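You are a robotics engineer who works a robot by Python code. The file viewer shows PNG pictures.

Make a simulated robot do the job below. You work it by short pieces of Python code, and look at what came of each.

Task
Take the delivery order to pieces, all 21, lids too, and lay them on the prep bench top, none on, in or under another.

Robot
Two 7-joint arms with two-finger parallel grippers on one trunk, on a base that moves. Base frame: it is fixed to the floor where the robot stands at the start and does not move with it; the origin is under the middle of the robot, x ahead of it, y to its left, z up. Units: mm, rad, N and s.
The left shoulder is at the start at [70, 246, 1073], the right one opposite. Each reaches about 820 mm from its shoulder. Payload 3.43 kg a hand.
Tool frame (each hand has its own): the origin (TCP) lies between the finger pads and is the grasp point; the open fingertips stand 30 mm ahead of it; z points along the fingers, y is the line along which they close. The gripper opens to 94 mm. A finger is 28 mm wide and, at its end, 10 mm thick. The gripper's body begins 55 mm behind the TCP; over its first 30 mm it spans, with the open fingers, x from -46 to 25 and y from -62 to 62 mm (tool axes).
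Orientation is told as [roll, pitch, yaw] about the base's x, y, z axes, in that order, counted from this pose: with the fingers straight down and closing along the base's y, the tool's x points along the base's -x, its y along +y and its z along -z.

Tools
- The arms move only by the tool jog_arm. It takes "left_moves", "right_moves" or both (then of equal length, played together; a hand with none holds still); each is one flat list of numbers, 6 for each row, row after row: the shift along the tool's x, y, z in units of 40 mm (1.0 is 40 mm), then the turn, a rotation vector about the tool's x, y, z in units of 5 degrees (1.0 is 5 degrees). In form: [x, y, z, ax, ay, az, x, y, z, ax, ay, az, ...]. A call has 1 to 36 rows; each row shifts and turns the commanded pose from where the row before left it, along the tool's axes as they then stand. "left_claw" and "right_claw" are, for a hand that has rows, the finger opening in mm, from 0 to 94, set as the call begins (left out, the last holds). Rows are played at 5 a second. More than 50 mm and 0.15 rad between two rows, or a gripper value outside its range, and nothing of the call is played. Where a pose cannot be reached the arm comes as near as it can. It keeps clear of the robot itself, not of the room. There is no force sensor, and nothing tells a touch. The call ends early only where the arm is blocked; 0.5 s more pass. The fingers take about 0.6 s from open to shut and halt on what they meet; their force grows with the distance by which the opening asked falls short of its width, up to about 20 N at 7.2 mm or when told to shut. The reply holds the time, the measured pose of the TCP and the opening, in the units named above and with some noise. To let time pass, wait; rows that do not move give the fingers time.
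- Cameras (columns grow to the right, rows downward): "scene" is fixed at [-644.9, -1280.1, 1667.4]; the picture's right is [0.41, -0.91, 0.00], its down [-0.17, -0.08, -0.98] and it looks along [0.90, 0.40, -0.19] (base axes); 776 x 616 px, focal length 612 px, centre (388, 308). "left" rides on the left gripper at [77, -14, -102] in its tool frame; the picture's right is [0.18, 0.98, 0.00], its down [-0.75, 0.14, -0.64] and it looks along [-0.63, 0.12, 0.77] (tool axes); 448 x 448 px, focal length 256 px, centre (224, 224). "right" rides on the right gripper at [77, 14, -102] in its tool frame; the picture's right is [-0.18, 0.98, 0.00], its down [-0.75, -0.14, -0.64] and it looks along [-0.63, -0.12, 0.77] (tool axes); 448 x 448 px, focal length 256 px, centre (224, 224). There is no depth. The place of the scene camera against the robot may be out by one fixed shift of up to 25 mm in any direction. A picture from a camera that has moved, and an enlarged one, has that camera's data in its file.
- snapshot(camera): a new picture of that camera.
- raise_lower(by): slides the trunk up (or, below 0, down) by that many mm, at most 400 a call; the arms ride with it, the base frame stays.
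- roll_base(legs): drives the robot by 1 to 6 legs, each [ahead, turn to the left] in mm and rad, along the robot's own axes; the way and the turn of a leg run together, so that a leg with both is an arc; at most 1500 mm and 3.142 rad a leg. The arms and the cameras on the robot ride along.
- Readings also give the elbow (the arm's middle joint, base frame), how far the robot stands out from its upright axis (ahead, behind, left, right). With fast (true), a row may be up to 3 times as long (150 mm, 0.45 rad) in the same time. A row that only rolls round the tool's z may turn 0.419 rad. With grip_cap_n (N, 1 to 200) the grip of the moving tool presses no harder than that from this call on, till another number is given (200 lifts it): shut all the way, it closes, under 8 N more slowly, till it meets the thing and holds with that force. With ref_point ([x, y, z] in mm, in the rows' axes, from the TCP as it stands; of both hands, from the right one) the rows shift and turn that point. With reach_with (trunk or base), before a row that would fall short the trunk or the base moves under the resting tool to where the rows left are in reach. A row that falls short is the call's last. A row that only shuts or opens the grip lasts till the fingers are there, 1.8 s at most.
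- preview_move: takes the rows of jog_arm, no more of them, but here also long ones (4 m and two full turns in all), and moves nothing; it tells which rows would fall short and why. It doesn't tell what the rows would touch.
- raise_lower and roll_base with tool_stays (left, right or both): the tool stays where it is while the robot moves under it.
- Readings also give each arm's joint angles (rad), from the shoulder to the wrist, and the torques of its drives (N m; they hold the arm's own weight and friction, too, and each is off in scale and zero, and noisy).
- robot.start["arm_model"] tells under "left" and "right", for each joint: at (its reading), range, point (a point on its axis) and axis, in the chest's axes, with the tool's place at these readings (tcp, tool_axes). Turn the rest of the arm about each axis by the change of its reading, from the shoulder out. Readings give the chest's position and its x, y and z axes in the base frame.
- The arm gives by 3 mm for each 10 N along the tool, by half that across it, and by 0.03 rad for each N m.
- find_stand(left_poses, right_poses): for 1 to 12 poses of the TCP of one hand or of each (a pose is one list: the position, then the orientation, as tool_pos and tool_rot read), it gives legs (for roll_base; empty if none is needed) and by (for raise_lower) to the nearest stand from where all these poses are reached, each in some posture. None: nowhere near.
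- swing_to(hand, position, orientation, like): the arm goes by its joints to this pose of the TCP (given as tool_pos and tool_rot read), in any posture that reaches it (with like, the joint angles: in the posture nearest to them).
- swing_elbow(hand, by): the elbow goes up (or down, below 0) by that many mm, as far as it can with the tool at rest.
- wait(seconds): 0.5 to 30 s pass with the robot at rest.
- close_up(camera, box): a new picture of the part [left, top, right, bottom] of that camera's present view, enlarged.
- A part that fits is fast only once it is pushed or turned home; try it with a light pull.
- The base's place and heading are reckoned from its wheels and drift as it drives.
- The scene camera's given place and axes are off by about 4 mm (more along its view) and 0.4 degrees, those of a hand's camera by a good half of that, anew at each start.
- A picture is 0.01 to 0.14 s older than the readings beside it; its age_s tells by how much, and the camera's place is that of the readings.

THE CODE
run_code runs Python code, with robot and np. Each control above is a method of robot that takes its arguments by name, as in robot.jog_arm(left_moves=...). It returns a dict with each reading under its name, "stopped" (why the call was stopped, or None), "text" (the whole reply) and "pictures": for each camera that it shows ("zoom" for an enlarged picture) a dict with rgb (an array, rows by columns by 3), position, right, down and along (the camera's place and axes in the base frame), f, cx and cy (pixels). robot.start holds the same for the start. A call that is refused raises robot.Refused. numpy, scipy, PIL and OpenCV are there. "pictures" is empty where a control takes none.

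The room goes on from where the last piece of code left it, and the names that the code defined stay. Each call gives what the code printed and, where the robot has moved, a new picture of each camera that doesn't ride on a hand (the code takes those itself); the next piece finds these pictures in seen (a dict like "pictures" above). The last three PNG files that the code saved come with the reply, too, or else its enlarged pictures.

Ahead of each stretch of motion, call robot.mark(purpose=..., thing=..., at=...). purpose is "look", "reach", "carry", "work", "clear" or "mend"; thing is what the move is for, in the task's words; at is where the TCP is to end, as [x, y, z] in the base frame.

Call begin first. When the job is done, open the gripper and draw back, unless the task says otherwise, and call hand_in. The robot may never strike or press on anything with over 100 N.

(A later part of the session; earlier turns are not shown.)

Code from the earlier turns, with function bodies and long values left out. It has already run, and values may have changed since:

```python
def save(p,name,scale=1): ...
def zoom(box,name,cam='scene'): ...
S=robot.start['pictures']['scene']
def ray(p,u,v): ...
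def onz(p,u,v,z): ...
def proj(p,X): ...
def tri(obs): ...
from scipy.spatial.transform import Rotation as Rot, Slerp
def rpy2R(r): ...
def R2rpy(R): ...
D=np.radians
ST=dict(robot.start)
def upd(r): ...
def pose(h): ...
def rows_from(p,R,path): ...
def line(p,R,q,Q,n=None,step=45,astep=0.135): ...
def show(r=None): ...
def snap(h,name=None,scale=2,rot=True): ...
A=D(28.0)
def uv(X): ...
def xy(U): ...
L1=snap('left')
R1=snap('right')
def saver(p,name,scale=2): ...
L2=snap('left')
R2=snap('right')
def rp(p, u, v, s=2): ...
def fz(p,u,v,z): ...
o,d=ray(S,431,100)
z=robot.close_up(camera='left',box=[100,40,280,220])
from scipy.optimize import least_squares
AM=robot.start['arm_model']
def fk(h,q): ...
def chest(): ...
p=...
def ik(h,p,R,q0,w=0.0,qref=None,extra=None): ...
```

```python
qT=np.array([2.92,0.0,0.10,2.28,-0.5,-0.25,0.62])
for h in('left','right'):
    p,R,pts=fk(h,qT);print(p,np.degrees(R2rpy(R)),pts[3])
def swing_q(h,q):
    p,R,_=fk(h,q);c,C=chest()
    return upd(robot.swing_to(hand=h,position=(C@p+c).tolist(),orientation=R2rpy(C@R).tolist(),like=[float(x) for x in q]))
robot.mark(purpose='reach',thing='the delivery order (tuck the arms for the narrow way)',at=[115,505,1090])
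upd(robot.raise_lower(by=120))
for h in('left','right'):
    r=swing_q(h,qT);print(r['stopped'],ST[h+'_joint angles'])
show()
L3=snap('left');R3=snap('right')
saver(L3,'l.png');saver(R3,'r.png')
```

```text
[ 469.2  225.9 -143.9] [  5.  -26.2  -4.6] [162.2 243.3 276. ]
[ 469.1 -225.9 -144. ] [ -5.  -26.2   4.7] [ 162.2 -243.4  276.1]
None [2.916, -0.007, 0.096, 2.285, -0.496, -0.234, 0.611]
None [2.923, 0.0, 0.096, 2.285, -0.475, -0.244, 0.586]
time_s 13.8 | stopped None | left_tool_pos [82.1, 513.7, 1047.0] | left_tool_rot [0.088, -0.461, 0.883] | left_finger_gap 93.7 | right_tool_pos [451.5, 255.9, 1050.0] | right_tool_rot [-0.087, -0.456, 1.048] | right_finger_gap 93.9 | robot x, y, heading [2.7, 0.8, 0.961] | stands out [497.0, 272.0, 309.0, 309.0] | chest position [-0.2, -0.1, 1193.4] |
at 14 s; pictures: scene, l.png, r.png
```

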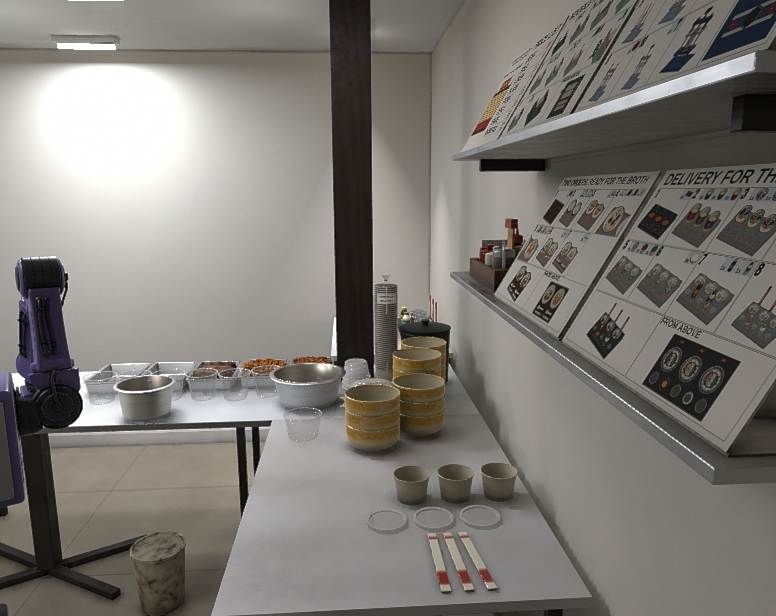

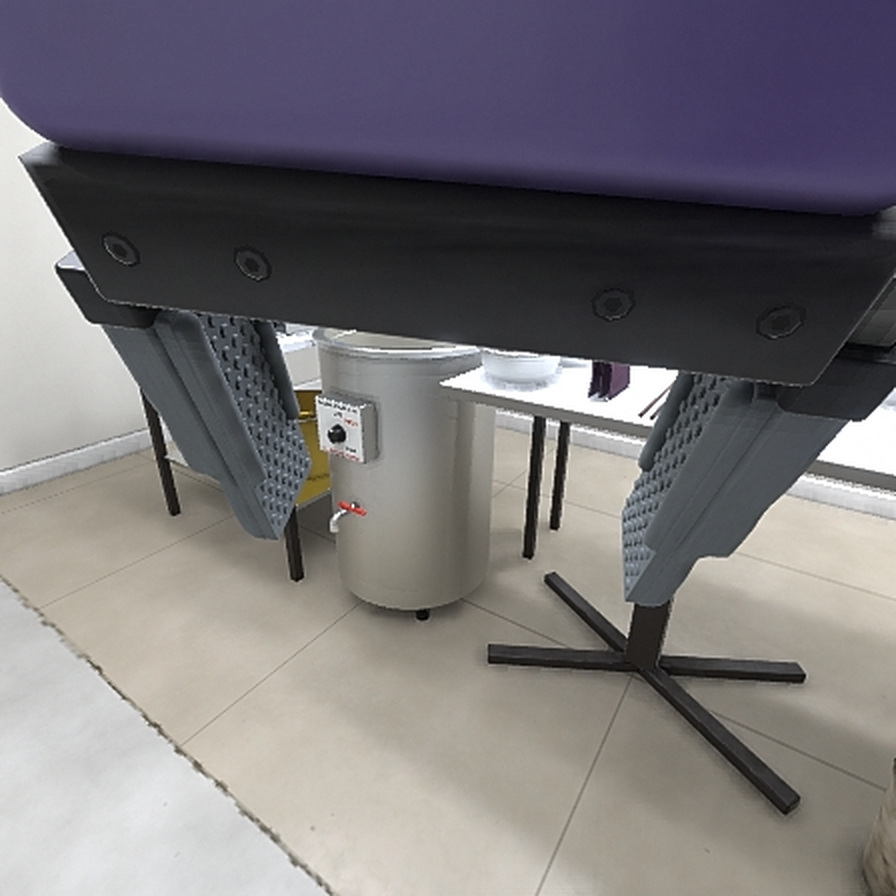

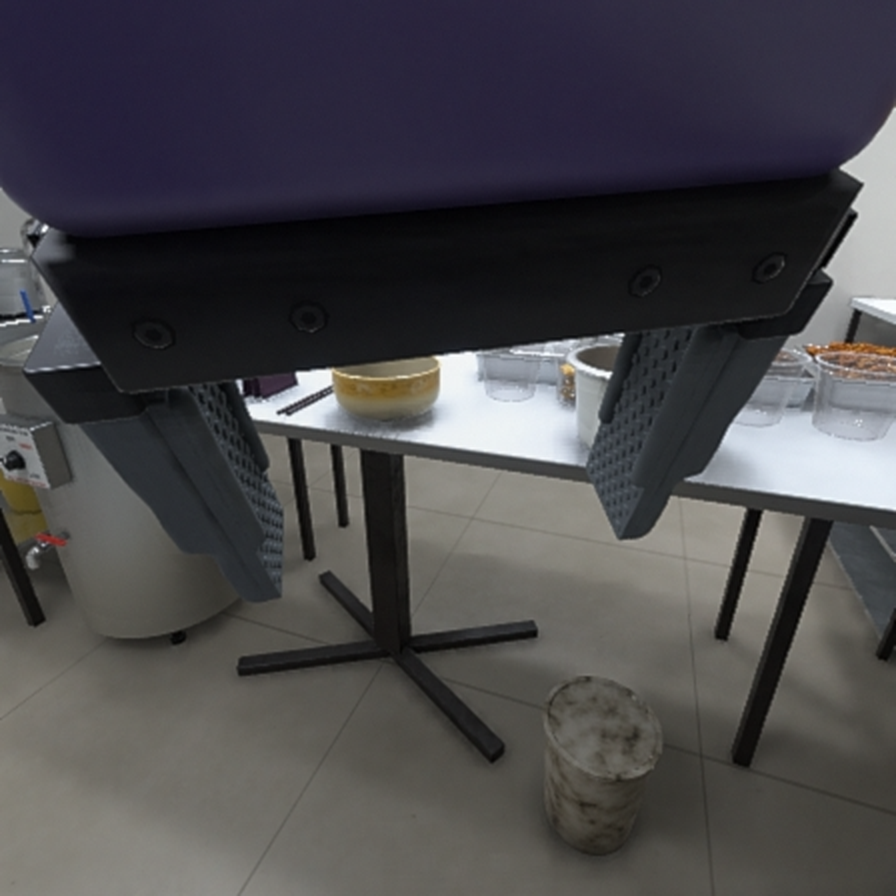

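```python
robot.mark(purpose='reach',thing='the delivery order',at=[-150,800,1050])
r=upd(robot.roll_base(legs=[[380,float(D(58))]])); show()
def where():
    x,y,h=ST['robot x, y, heading']; print('room pos',uv([x,y]),'heading',round(np.degrees(h-A),1))
where()
L4=snap('left');R4=snap('right')
saver(L4,'l.png');saver(R4,'r.png')
```

```text
time_s 17.2 | stopped None | left_tool_pos [-349.2, 712.0, 1046.1] | left_tool_rot [0.087, -0.459, 1.882] | left_finger_gap 93.7 | right_tool_pos [68.4, 885.2, 1049.3] | right_tool_rot [-0.084, -0.457, 2.049] | right_finger_gap 93.9 | robot x, y, heading [39.1, 363.0, 1.964] | stands out [498.0, 272.0, 309.0, 309.0] | chest position [38.5, 366.2, 1193.2] | 
room pos [204.9 302.2] heading 84.5
at 17 s; pictures: scene, l.png, r.png
```

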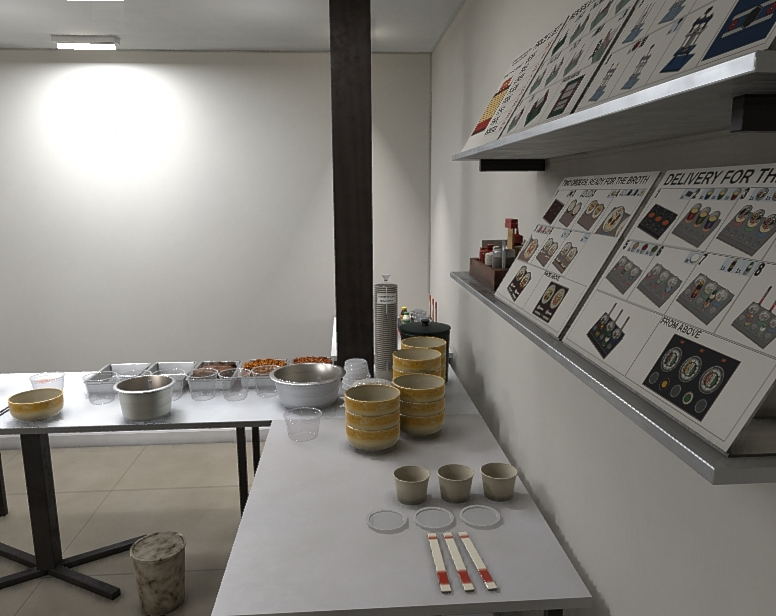

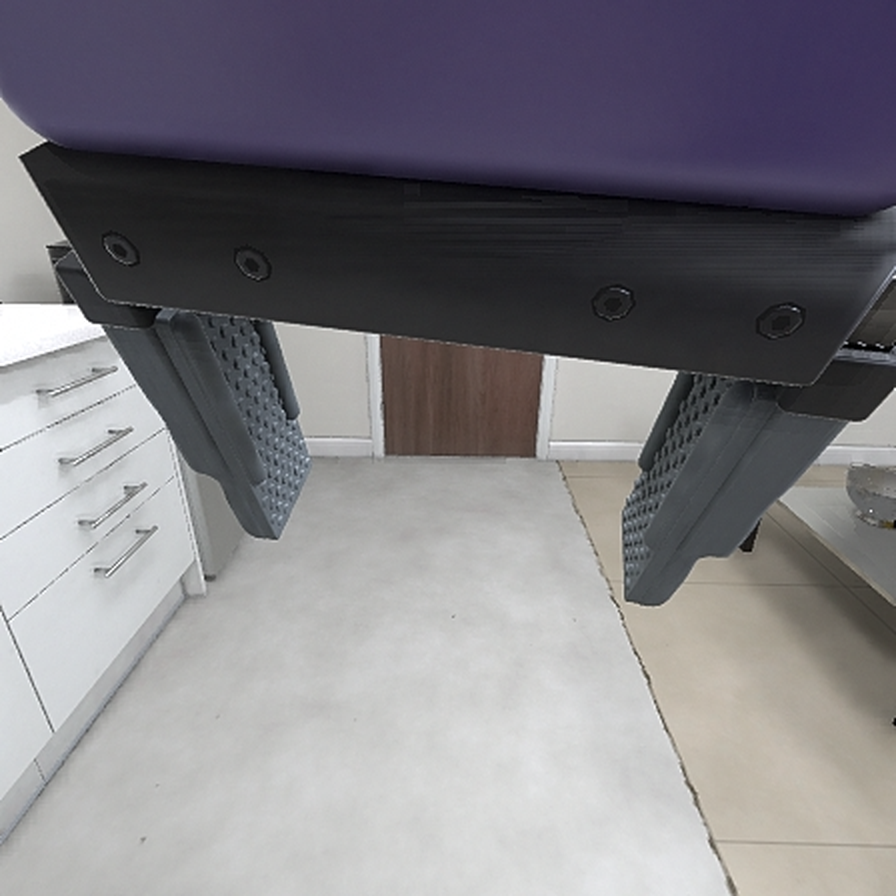

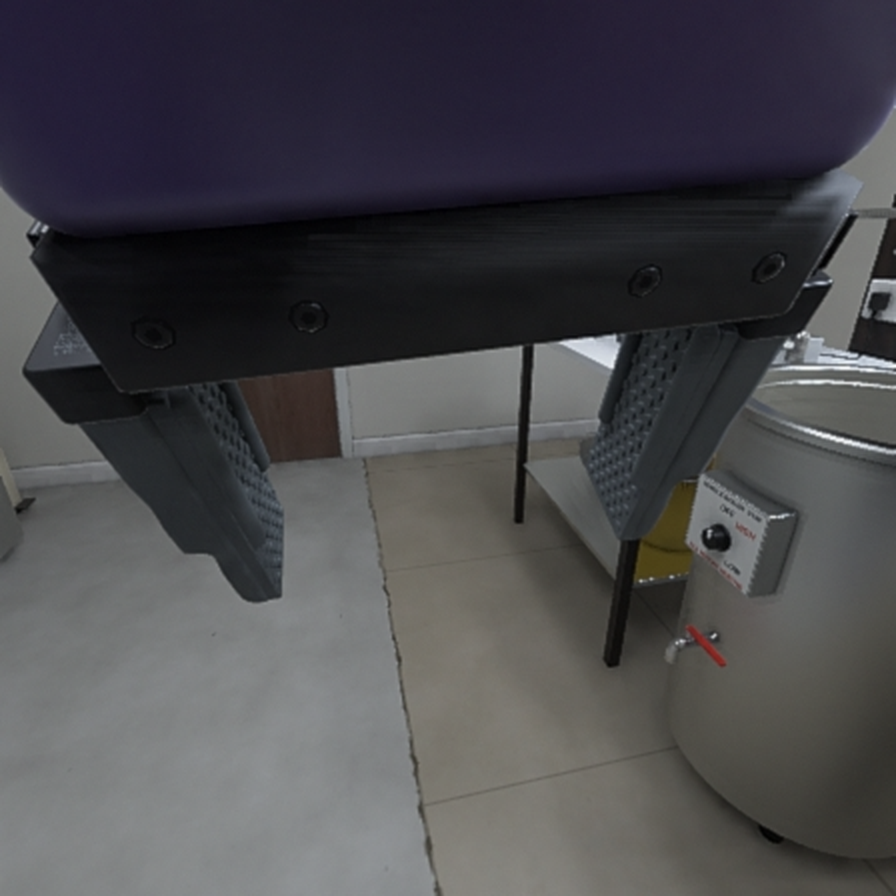

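```python
print('leg',fz(R4,519,523,0),fz(L4,746,551,0),fz(L3,174,515,0), uv(tri([rp(R4,519,523),rp(L4,746,551),rp(L3,174,515),rp(L2,366,759)])[0]))
print('wall',fz(L4,550,461,0),fz(L4,370,457,0),fz(L4,860,465,0),fz(R4,356,456,0),fz(R4,580,438,0),fz(R4,50,487,0))
print('door corner',uv(tri([rp(L4,536,459),rp(R4,342,457),rp(L2,187,679)])[0]))
print('counter',fz(L4,200,596,0),fz(L4,10,835,0))
print('boiler tap',uv(tri([rp(R4,670,660),rp(L3,333,530),rp(L2,490,886)])[0]))
print(fz(L3,0,496,0),fz(L3,145,450,0))
```

```text
leg [1105.2 2319.7    0. ] [1102.  2315.8    0. ] [1103.  2337.3    0. ] [1095.9 2306.3   10. ]
wall [ 493.8 3098.8    0. ] [-443.  3114.4    0. ] [2073.5 3108.1    0. ] [ 494.7 3140.8    0. ] [1745.9 3099.9    0. ] [-921.7 3113.1    0. ]
door corner [ 422.1 3107.6   11.3]
counter [-811.3 1998.1    0. ] [-848.6 1281.8    0. ]
boiler tap [ 985.1 1230.4  385.5]
[ 753.4 3132.2    0. ] [1385.9 3122.1    0. ]
at 17 s; pictures: none, as the robot has not moved
```

```python
def simlegs(legs,start=None):
    x,y,h=ST['robot x, y, heading'] if start is None else start
    u,v=uv([x,y]);h=h-A;out=[];ends=[]
    for a,t in legs:
        for i in range(40):
            h+=t/80;u+=a/40*np.cos(h);v+=a/40*np.sin(h);h+=t/80;out.append((u,v,h))
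        ends.append((round(u),round(v),round(np.degrees(h),1)))
    return np.array(out),ends
legs=[[500,D(17)],[1070,0],[900,D(-76.5)],[450,D(-16)],[500,D(-9)]]
o,e=simlegs(legs);print(e)
lv=o[:,1]+497*np.sin(o[:,2])+285*np.cos(o[:,2]);lu=o[:,0]+497*np.cos(o[:,2])-285*np.sin(o[:,2])
for i in range(95,200,8):print(o[i,:2],round(np.degrees(o[i,2])),'hand',round(lu[i]),round(lv[i]),'corner dist',round(np.hypot(o[i,0]-1065,o[i,1]-2360)))
```

```text
[(179, 800, np.float64(101.5)), (-35, 1848, np.float64(101.5)), (340, 2594, np.float64(25.0)), (769, 2725, np.float64(9.0)), (1267, 2764, np.float64(0.0))]
[ -11.8 2203. ] 71 hand -119 2766 corner dist 1088
[  68.9 2363.3] 56 hand 114 2934 corner dist 996
[ 189.  2496.7] 40 hand 383 3036 corner dist 887
[ 340.1 2593.6] 25 hand 670 3062 corner dist 762
[ 422.6 2629.3] 22 hand 778 3079 corner dist 697
[ 507.1 2660.5] 19 hand 887 3089 corner dist 634
[ 593.1 2686.8] 15 hand 996 3094 corner dist 574
[ 680.5 2708.3] 12 hand 1106 3092 corner dist 519
[ 768.9 2724.9] 9 hand 1215 3084 corner dist 470
[ 867.9 2739.1] 7 hand 1325 3084 corner dist 427
[ 967.3 2750.1] 5 hand 1435 3081 corner dist 402
[1067. 2758.] 4 hand 1545 3074 corner dist 398
[1166.9 2762.7] 2 hand 1655 3063 corner dist 415
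[1266.9 2764.4] 0 hand 1764 3050 corner dist 452
at 17 s; pictures: none, as the robot has not moved
```

```python
robot.mark(purpose='reach',thing='the delivery order',at=[*xy([700,2950]).round().tolist(),1050])
r=upd(robot.roll_base(legs=[[500,float(D(17))],[1020,0],[900,float(D(-76.5))]])); show();where()
L5=snap('left');R5=snap('right')
saver(L5,'l.png');saver(R5,'r.png')
```

```text
time_s 29.9 | stopped None | left_tool_pos [-773.4, 2935.3, 1048.4] | left_tool_rot [0.087, -0.459, 0.835] | left_finger_gap 93.7 | right_tool_pos [-415.1, 2658.4, 1049.9] | right_tool_rot [-0.084, -0.457, 1.0] | right_finger_gap 93.9 | robot x, y, heading [-878.6, 2427.6, 0.912] | stands out [498.0, 272.0, 309.0, 309.0] | chest position [-878.8, 2425.5, 1193.0] | 
room pos [ 363.9 2555.9] heading 24.3
at 30 s; pictures: scene, l.png, r.png
```

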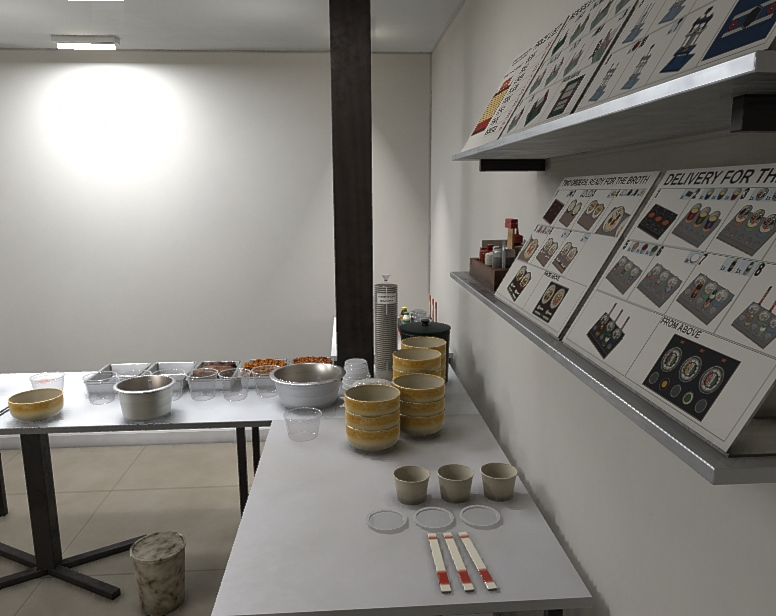

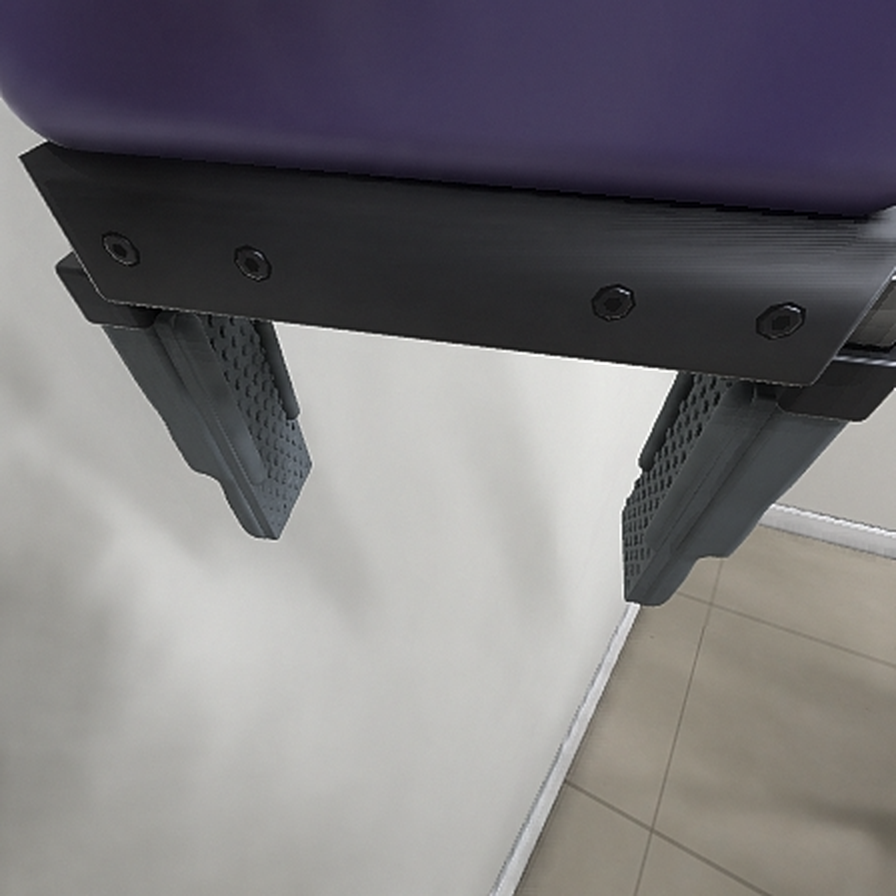

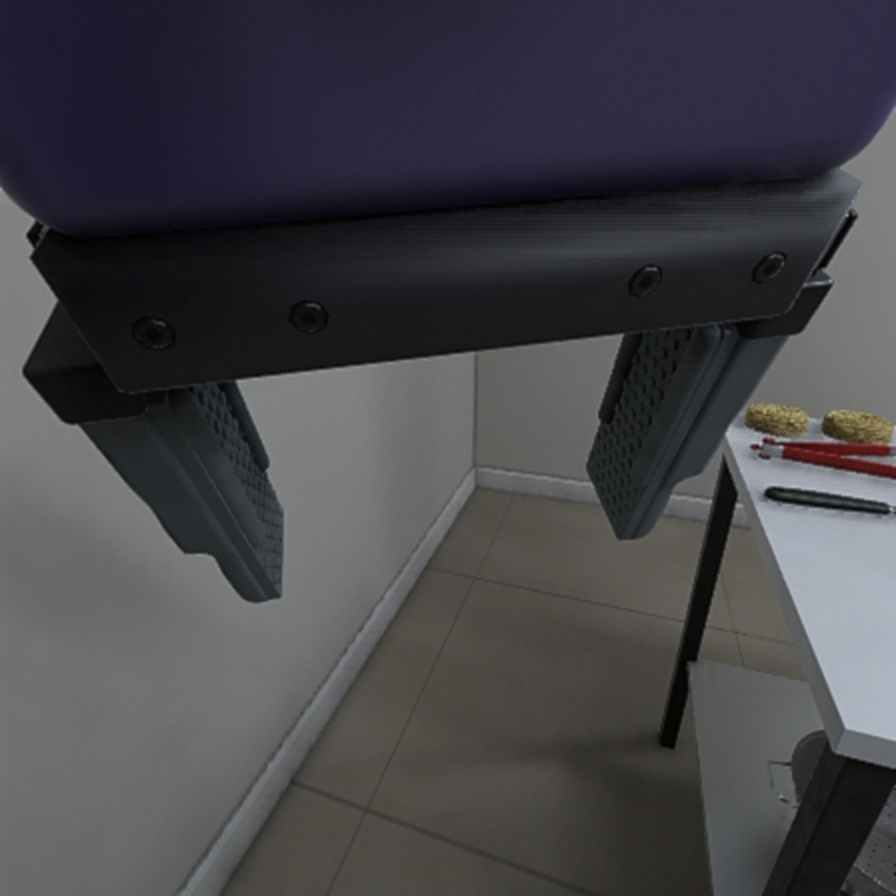

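```python
print('wall',fz(R5,478,487,0),fz(R5,293,782,0),fz(R5,220,893,0),fz(L5,566,780,0),fz(L5,514,893,0),fz(L5,638,615,0))
print('tile',uv(tri([rp(R5,368,811),rp(L5,652,832)])[0]),uv(tri([rp(R5,293,782),rp(L5,566,780)])[0]))
print('table',fz(R5,846,732,800),fz(R5,727,432,800),'leg',fz(R5,660,746,0),fz(R5,674,748,0))
print('far wall',fz(R5,745,526,0),fz(L5,890,559,0))
```

```text
wall [2809.4 3017.     0. ] [1365.7 3058.     0. ] [1150.2 3069.9    0. ] [1363.  3058.1    0. ] [1114.9 3067.7    0. ] [1980.2 3044.6    0. ]
tile [1361.5 2877.2   -9. ] [1366.5 3059.1   -3.4]
table [1074.2 2330.5  800. ] [1636.4 2313.3  800. ] leg [1691.6 2293.3    0. ] [1695.9 2262.9    0. ]
far wall [2794.7 1915.5    0. ] [2770.4 2328.9    0. ]
at 30 s; pictures: none, as the robot has not moved
```

```python
legs=[[670,float(D(-26.0))],[720,0],[660,float(D(-68))]]
o,e=simlegs(legs);print(e)
robot.mark(purpose='reach',thing='the delivery order',at=[*xy([2450,1850]).round().tolist(),1050])
r=upd(robot.roll_base(legs=legs[:1])); show();where()
L6=snap('left');R6=snap('right')
saver(L6,'l.png');saver(R6,'r.png')
```

```text
[(1015, 2686, np.float64(-1.7)), (1735, 2664, np.float64(-1.7)), (2240, 2300, np.float64(-69.7))]
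time_s 34.1 | stopped None | left_tool_pos [-37.1, 3261.1, 1047.5] | left_tool_rot [0.089, -0.461, 0.376] | left_finger_gap 93.7 | right_tool_pos [161.3, 2856.2, 1049.8] | right_tool_rot [-0.085, -0.457, 0.54] | right_finger_gap 93.9 | robot x, y, heading [-355.3, 2851.2, 0.455] | stands out [498.0, 272.0, 309.0, 309.0] | chest position [-358.2, 2852.0, 1194.4] | 
room pos [1024.8 2684.3] heading -1.9
at 34 s; pictures: scene, l.png, r.png
```

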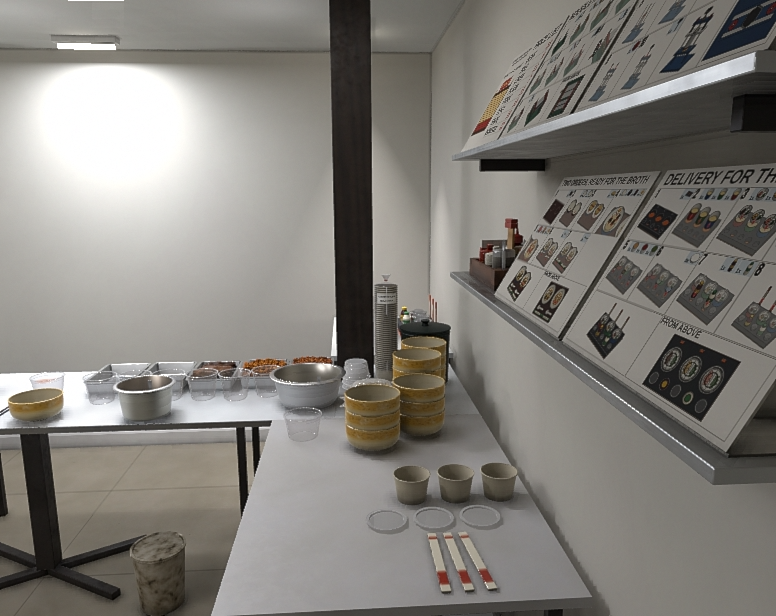

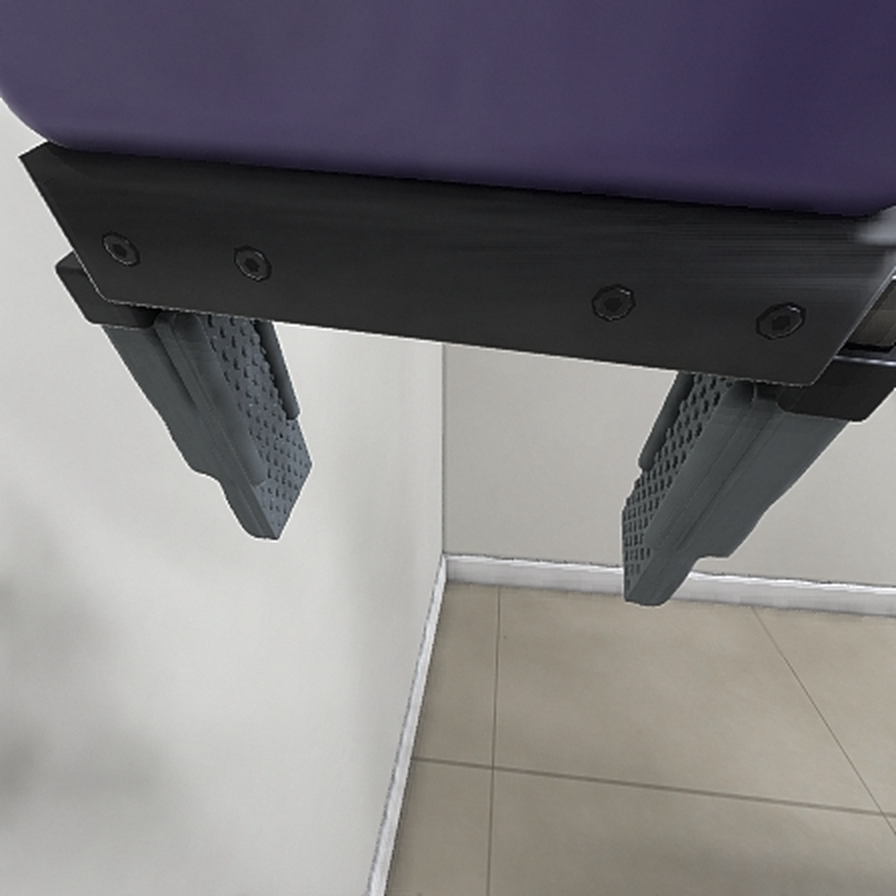

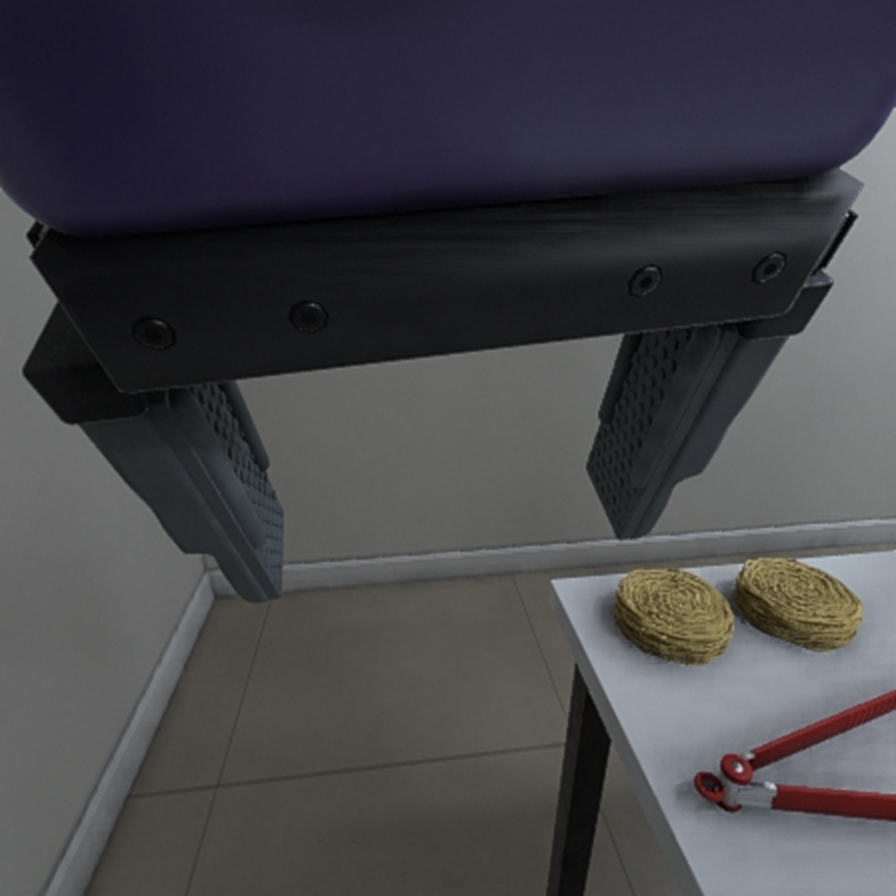

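```python
print('wall',fz(L6,447,583,0),fz(L6,412,759,0),fz(L6,385,893,0),fz(R6,216,598,0),fz(R6,127,797,0))
print('table',fz(R6,552,580,800),fz(R6,706,893,800),fz(R6,890,553,800))
print('far wall',fz(L6,890,617,0),fz(R6,515,575,0))
o,e=simlegs([[720,0],[660,float(D(-68))]]);print(e)
```

```text
wall [2789.8 3014.6    0. ] [2160.1 3035.5    0. ] [1904.2 3044.6    0. ] [2802.9 3017.4    0. ] [2166.  3039.2    0. ]
table [1742.9 2309.5  800. ] [1494.7 2315.8  800. ] [1729.5 1959.5  800. ]
far wall [2756.  1632.6    0. ] [2762.9 2026.5    0. ]
[(1744, 2660, np.float64(-1.9)), (2248, 2295, np.float64(-69.9))]
at 34 s; pictures: none, as the robot has not moved
```

```python
r=upd(robot.roll_base(legs=[[730,0],[700,float(D(-72))]])); show();where()
L7=snap('left');R7=snap('right')
saver(L7,'l.png');saver(R7,'r.png')
```

```text
time_s 42.0 | stopped None | left_tool_pos [1417.7, 2862.2, 1047.3] | left_tool_rot [0.089, -0.46, -0.91] | left_finger_gap 93.7 | right_tool_pos [1081.5, 2557.6, 1050.3] | right_tool_rot [-0.083, -0.459, -0.744] | right_finger_gap 93.9 | robot x, y, heading [932.8, 3056.5, -0.831] | stands out [498.0, 272.0, 309.0, 309.0] | chest position [933.0, 3055.0, 1193.1] | 
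room pos [2258.6 2260.8] heading -75.6
at 42 s; pictures: scene, l.png, r.png
```

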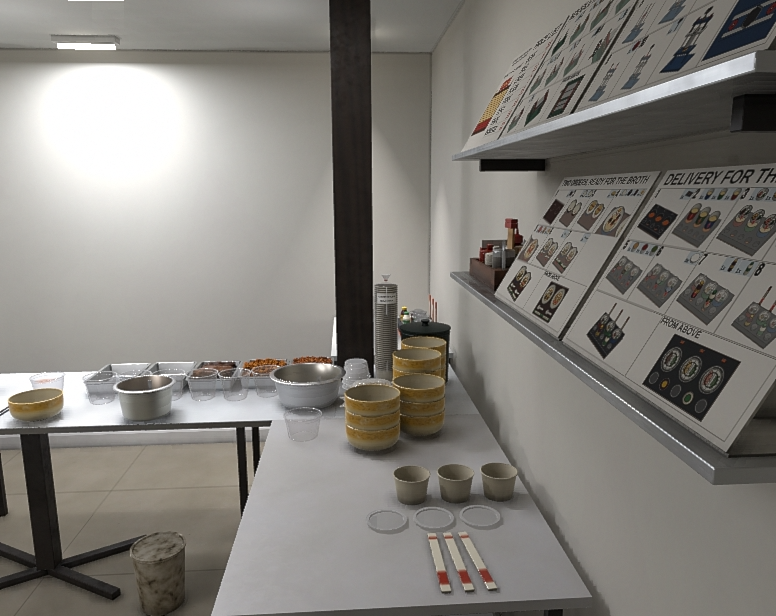

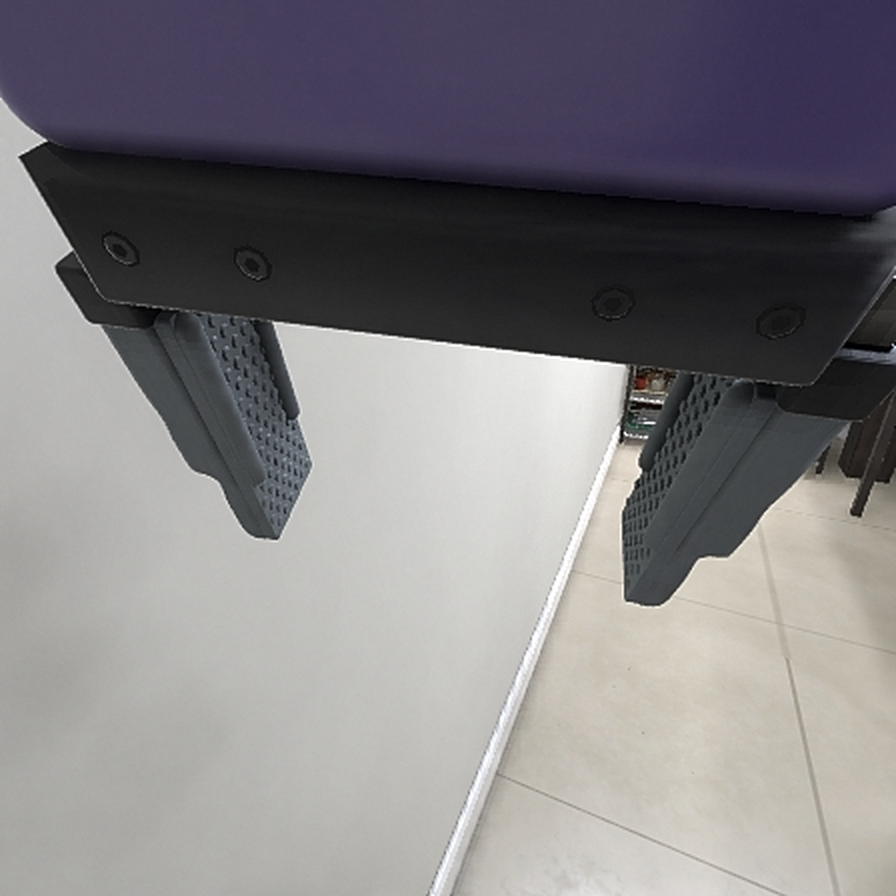

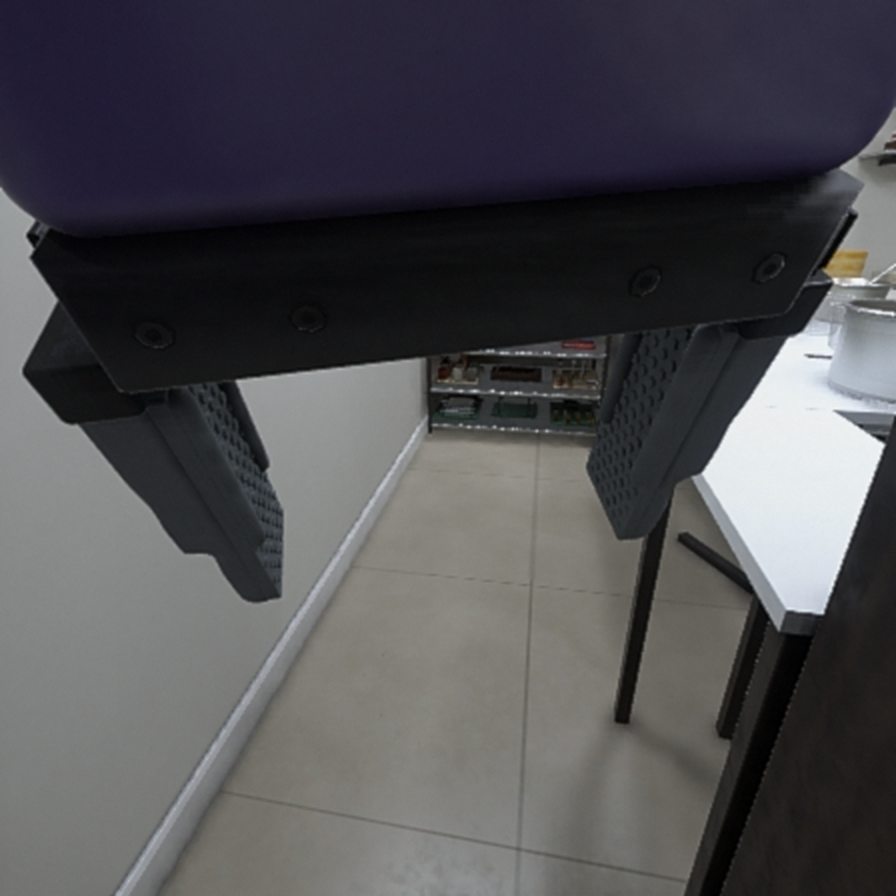

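```python
print('wall',fz(R7,220,792,0),fz(R7,352,566,0),fz(R7,408,468,0),fz(L7,496,773,0),fz(L7,571,571,0))
print('table',fz(R7,785,612,800),fz(R7,697,475,800),'leg',fz(R7,615,722,0))
print('bench leg',fz(R7,431,434,0),fz(R7,598,440,0))
print('tile',fz(R7,519,849,0),fz(R7,531,585,0),fz(R7,536,478,0))
print(fz(L7,856,517,0),fz(L7,850,477,0),fz(L7,818,474,0))
z=robot.close_up(camera='right',box=[120,210,260,310]);p=z['pictures']['zoom'];saver(p,'z1.png',1.5)
```

```text
wall [2725.4 1225.3    0. ] [2685.5  423.8    0. ] [2651.4 -385.     0. ] [2727.3 1228.8    0. ] [2692.8  434.8    0. ]
table [1902.8 1481.7  800. ] [1896.8 1216.9  800. ] leg [1864.1  945.4    0. ]
bench leg [2611.6 -844.5    0. ] [1670.6 -863.2    0. ]
tile [2092.3 1252.7    0. ] [2058.4  450.8    0. ] [2023.8 -349.4    0. ]
[1646.5 -384.     0. ] [1556.3 -825.     0. ] [1693.  -804.8    0. ]
at 42 s; pictures: z1.png
```

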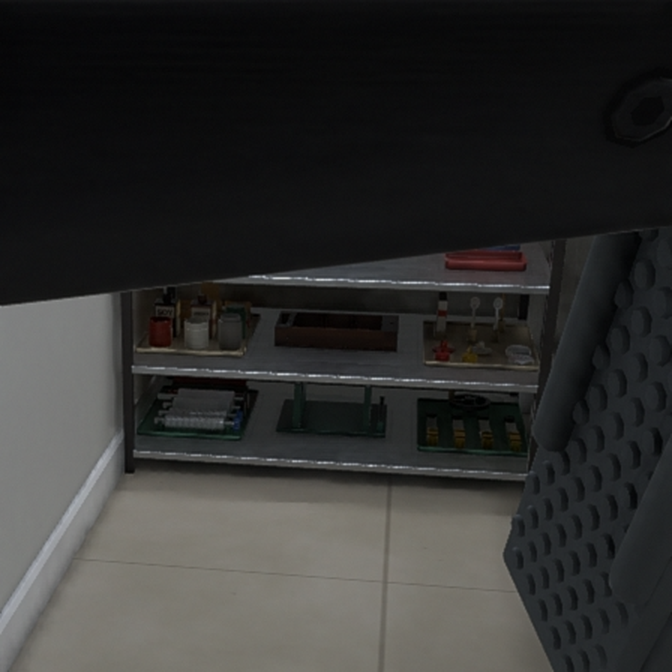

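```python
legs=[[640,float(D(-17.2))],[1500,0]]
o,e=simlegs(legs);print(e)
robot.mark(purpose='reach',thing='the delivery order',at=[*xy([2450,-380]).round().tolist(),1050])
r=upd(robot.roll_base(legs=legs)); show();where()
L8=snap('left');R8=snap('right')
saver(L8,'l.png');saver(R8,'r.png')
```

```text
[(2323, 1626, np.float64(-92.8)), (2249, 128, np.float64(-92.8))]
time_s 52.5 | stopped None | left_tool_pos [2348.7, 841.1, 1048.0] | left_tool_rot [0.088, -0.461, -1.224] | left_finger_gap 93.7 | right_tool_pos [1937.2, 653.4, 1049.7] | right_tool_rot [-0.083, -0.456, -1.056] | right_finger_gap 93.9 | robot x, y, heading [1945.2, 1175.8, -1.14] | stands out [498.0, 272.0, 309.0, 309.0] | chest position [1946.2, 1173.5, 1193.5] | 
room pos [2269.5  125. ] heading -93.3
at 53 s; pictures: scene, l.png, r.png
```

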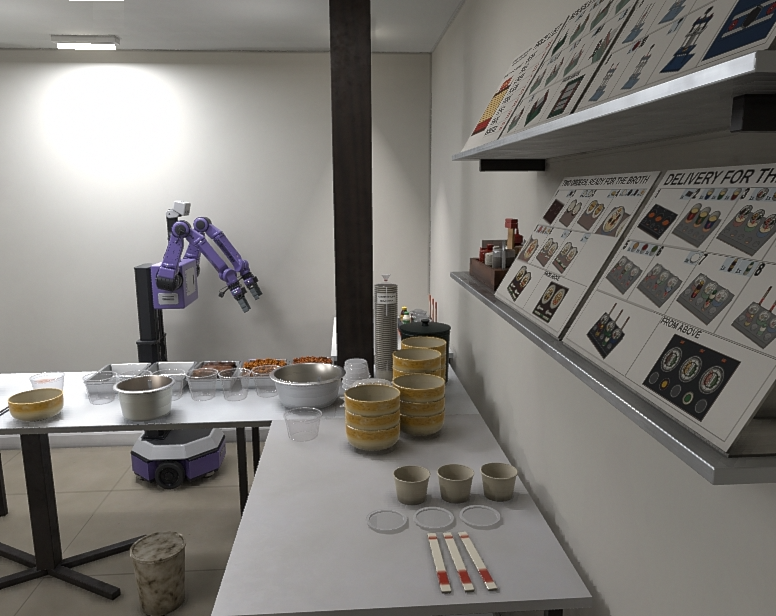

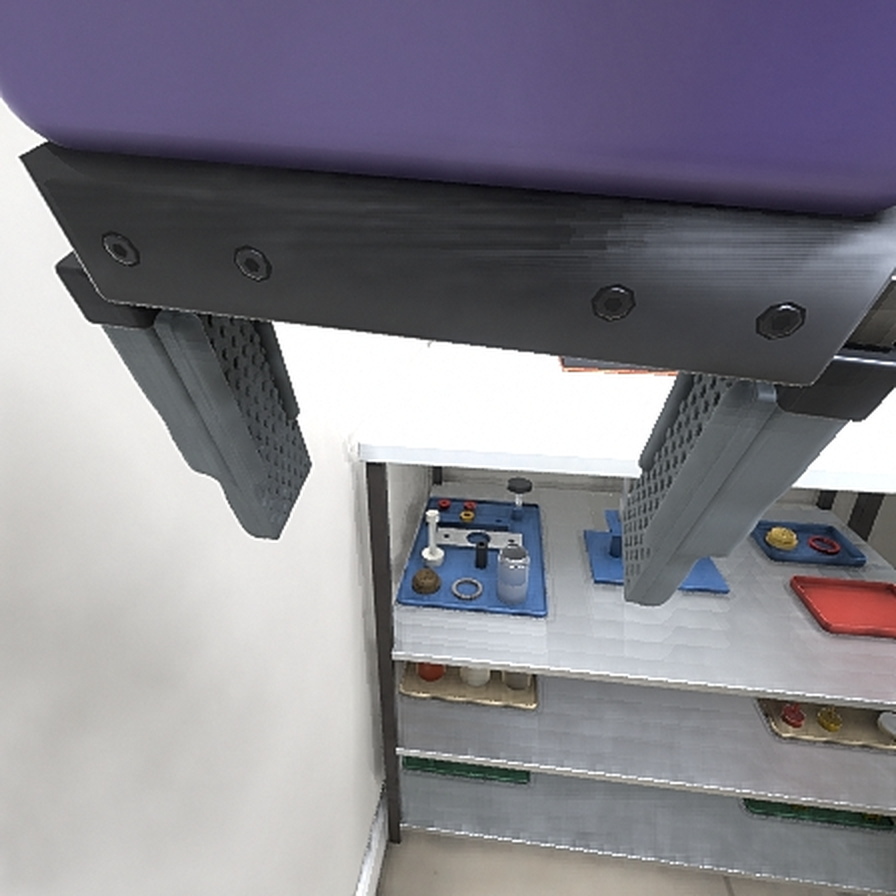

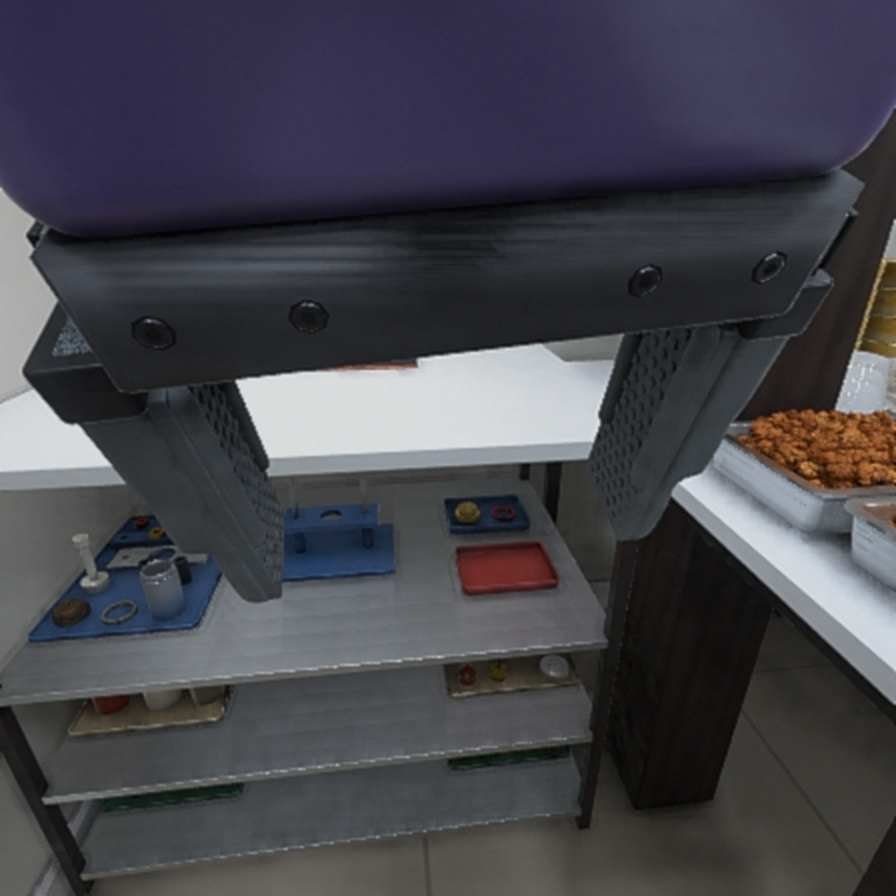

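```python
def loc(X):
    c,C=chest(); Y=C.T@(np.array(X)-c); Y[2]=X[2]; return Y
def fl(p,u,v,z): return loc(onz(*rp(p,u,v),z))
print('leg L',fl(L8,394,843,0),fl(R8,88,893,0),'leg R',fl(R8,584,828,0))
for z in (830,850,870):
    print(z,'front',fl(L8,359,445,z),fl(L8,630,463,z),fl(L8,890,476,z),fl(R8,5,474,z),fl(R8,280,459,z),fl(R8,585,445,z),'right edge',fl(R8,545,345,z),fl(R8,565,361,z))
print('wall',fl(L8,382,893,0),fl(L8,388,850,0))
print('table2',fl(R8,678,484,800),fl(R8,893,680,800),'post',fl(R8,636,808,0),fl(R8,713,797,0))
print('carrier',fl(L8,562,371,850),fl(R8,417,367,850),fl(R8,335,369,850))
print(loc(tri([rp(L8,399,603),rp(R8,30,640)])[0]),loc(tri([rp(L8,791,579),rp(R8,457,549)])[0]))
zoom([100,180,300,500],'z1.png');
```

```text
leg L [951.9 387.2   0. ] [964.  381.9   0. ] leg R [ 958.8 -550.     0. ]
830 front [979.1 411.2 830. ] [968.8  55.1 830. ] [ 972.7 -250.3  830. ] [983.4 265.6 830. ] [983.7 -64.3 830. ] [ 975.1 -473.   830. ] right edge [1609.3 -606.9  830. ] [1440.1 -601.9  830. ]
850 front [933.4 396.7 850. ] [923.9  66.6 850. ] [ 927.5 -216.4  850. ] [937.9 231.1 850. ] [938.2 -74.9 850. ] [ 930.2 -454.   850. ] right edge [1518.5 -578.2  850. ] [1361.5 -573.6  850. ]
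870 front [887.8 382.2 870. ] [878.9  78.2 870. ] [ 882.3 -182.5  870. ] [892.4 196.6 870. ] [892.6 -85.5 870. ] [ 885.2 -435.   870. ] right edge [1427.6 -549.6  870. ] [1282.9 -545.3  870. ]
wall [869.1 390.8   0. ] [938.5 396.    0. ]
table2 [ 903.1 -573.2  800. ] [ 590.8 -564.7  800. ] post [ 982.6 -670.4    0. ] [ 983.8 -841.     0. ]
carrier [1341.7  112.5  850. ] [1356.7 -267.4  850. ] [1364.6 -105.9  850. ]
[1061.3  383.8  499.2] [1210.9 -328.2  508. ]
at 53 s; pictures: z1.png
```

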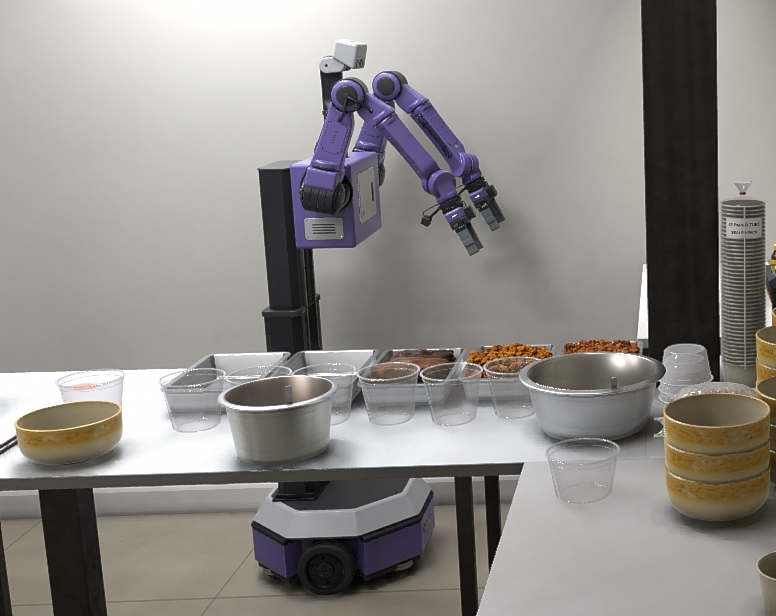

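```python
robot.mark(purpose='reach',thing='the delivery order',at=[2560,240,1050])
r=upd(robot.roll_base(legs=[[290,-0.29],[290,0.29],[60,0]])); show();where()
L9=snap('left');R9=snap('right')
saver(L9,'l.png');saver(R9,'r.png')
```

```text
time_s 57.7 | stopped None | left_tool_pos [2536.2, 239.8, 1045.9] | left_tool_rot [0.086, -0.459, -1.217] | left_finger_gap 93.7 | right_tool_pos [2124.9, 50.5, 1050.0] | right_tool_rot [-0.084, -0.458, -1.054] | right_finger_gap 93.9 | robot x, y, heading [2131.1, 570.4, -1.136] | stands out [499.0, 272.0, 309.0, 309.0] | chest position [2132.7, 569.3, 1194.8] | 
room pos [2149.4 -496.9] heading -93.1
at 58 s; pictures: scene, l.png, r.png
```

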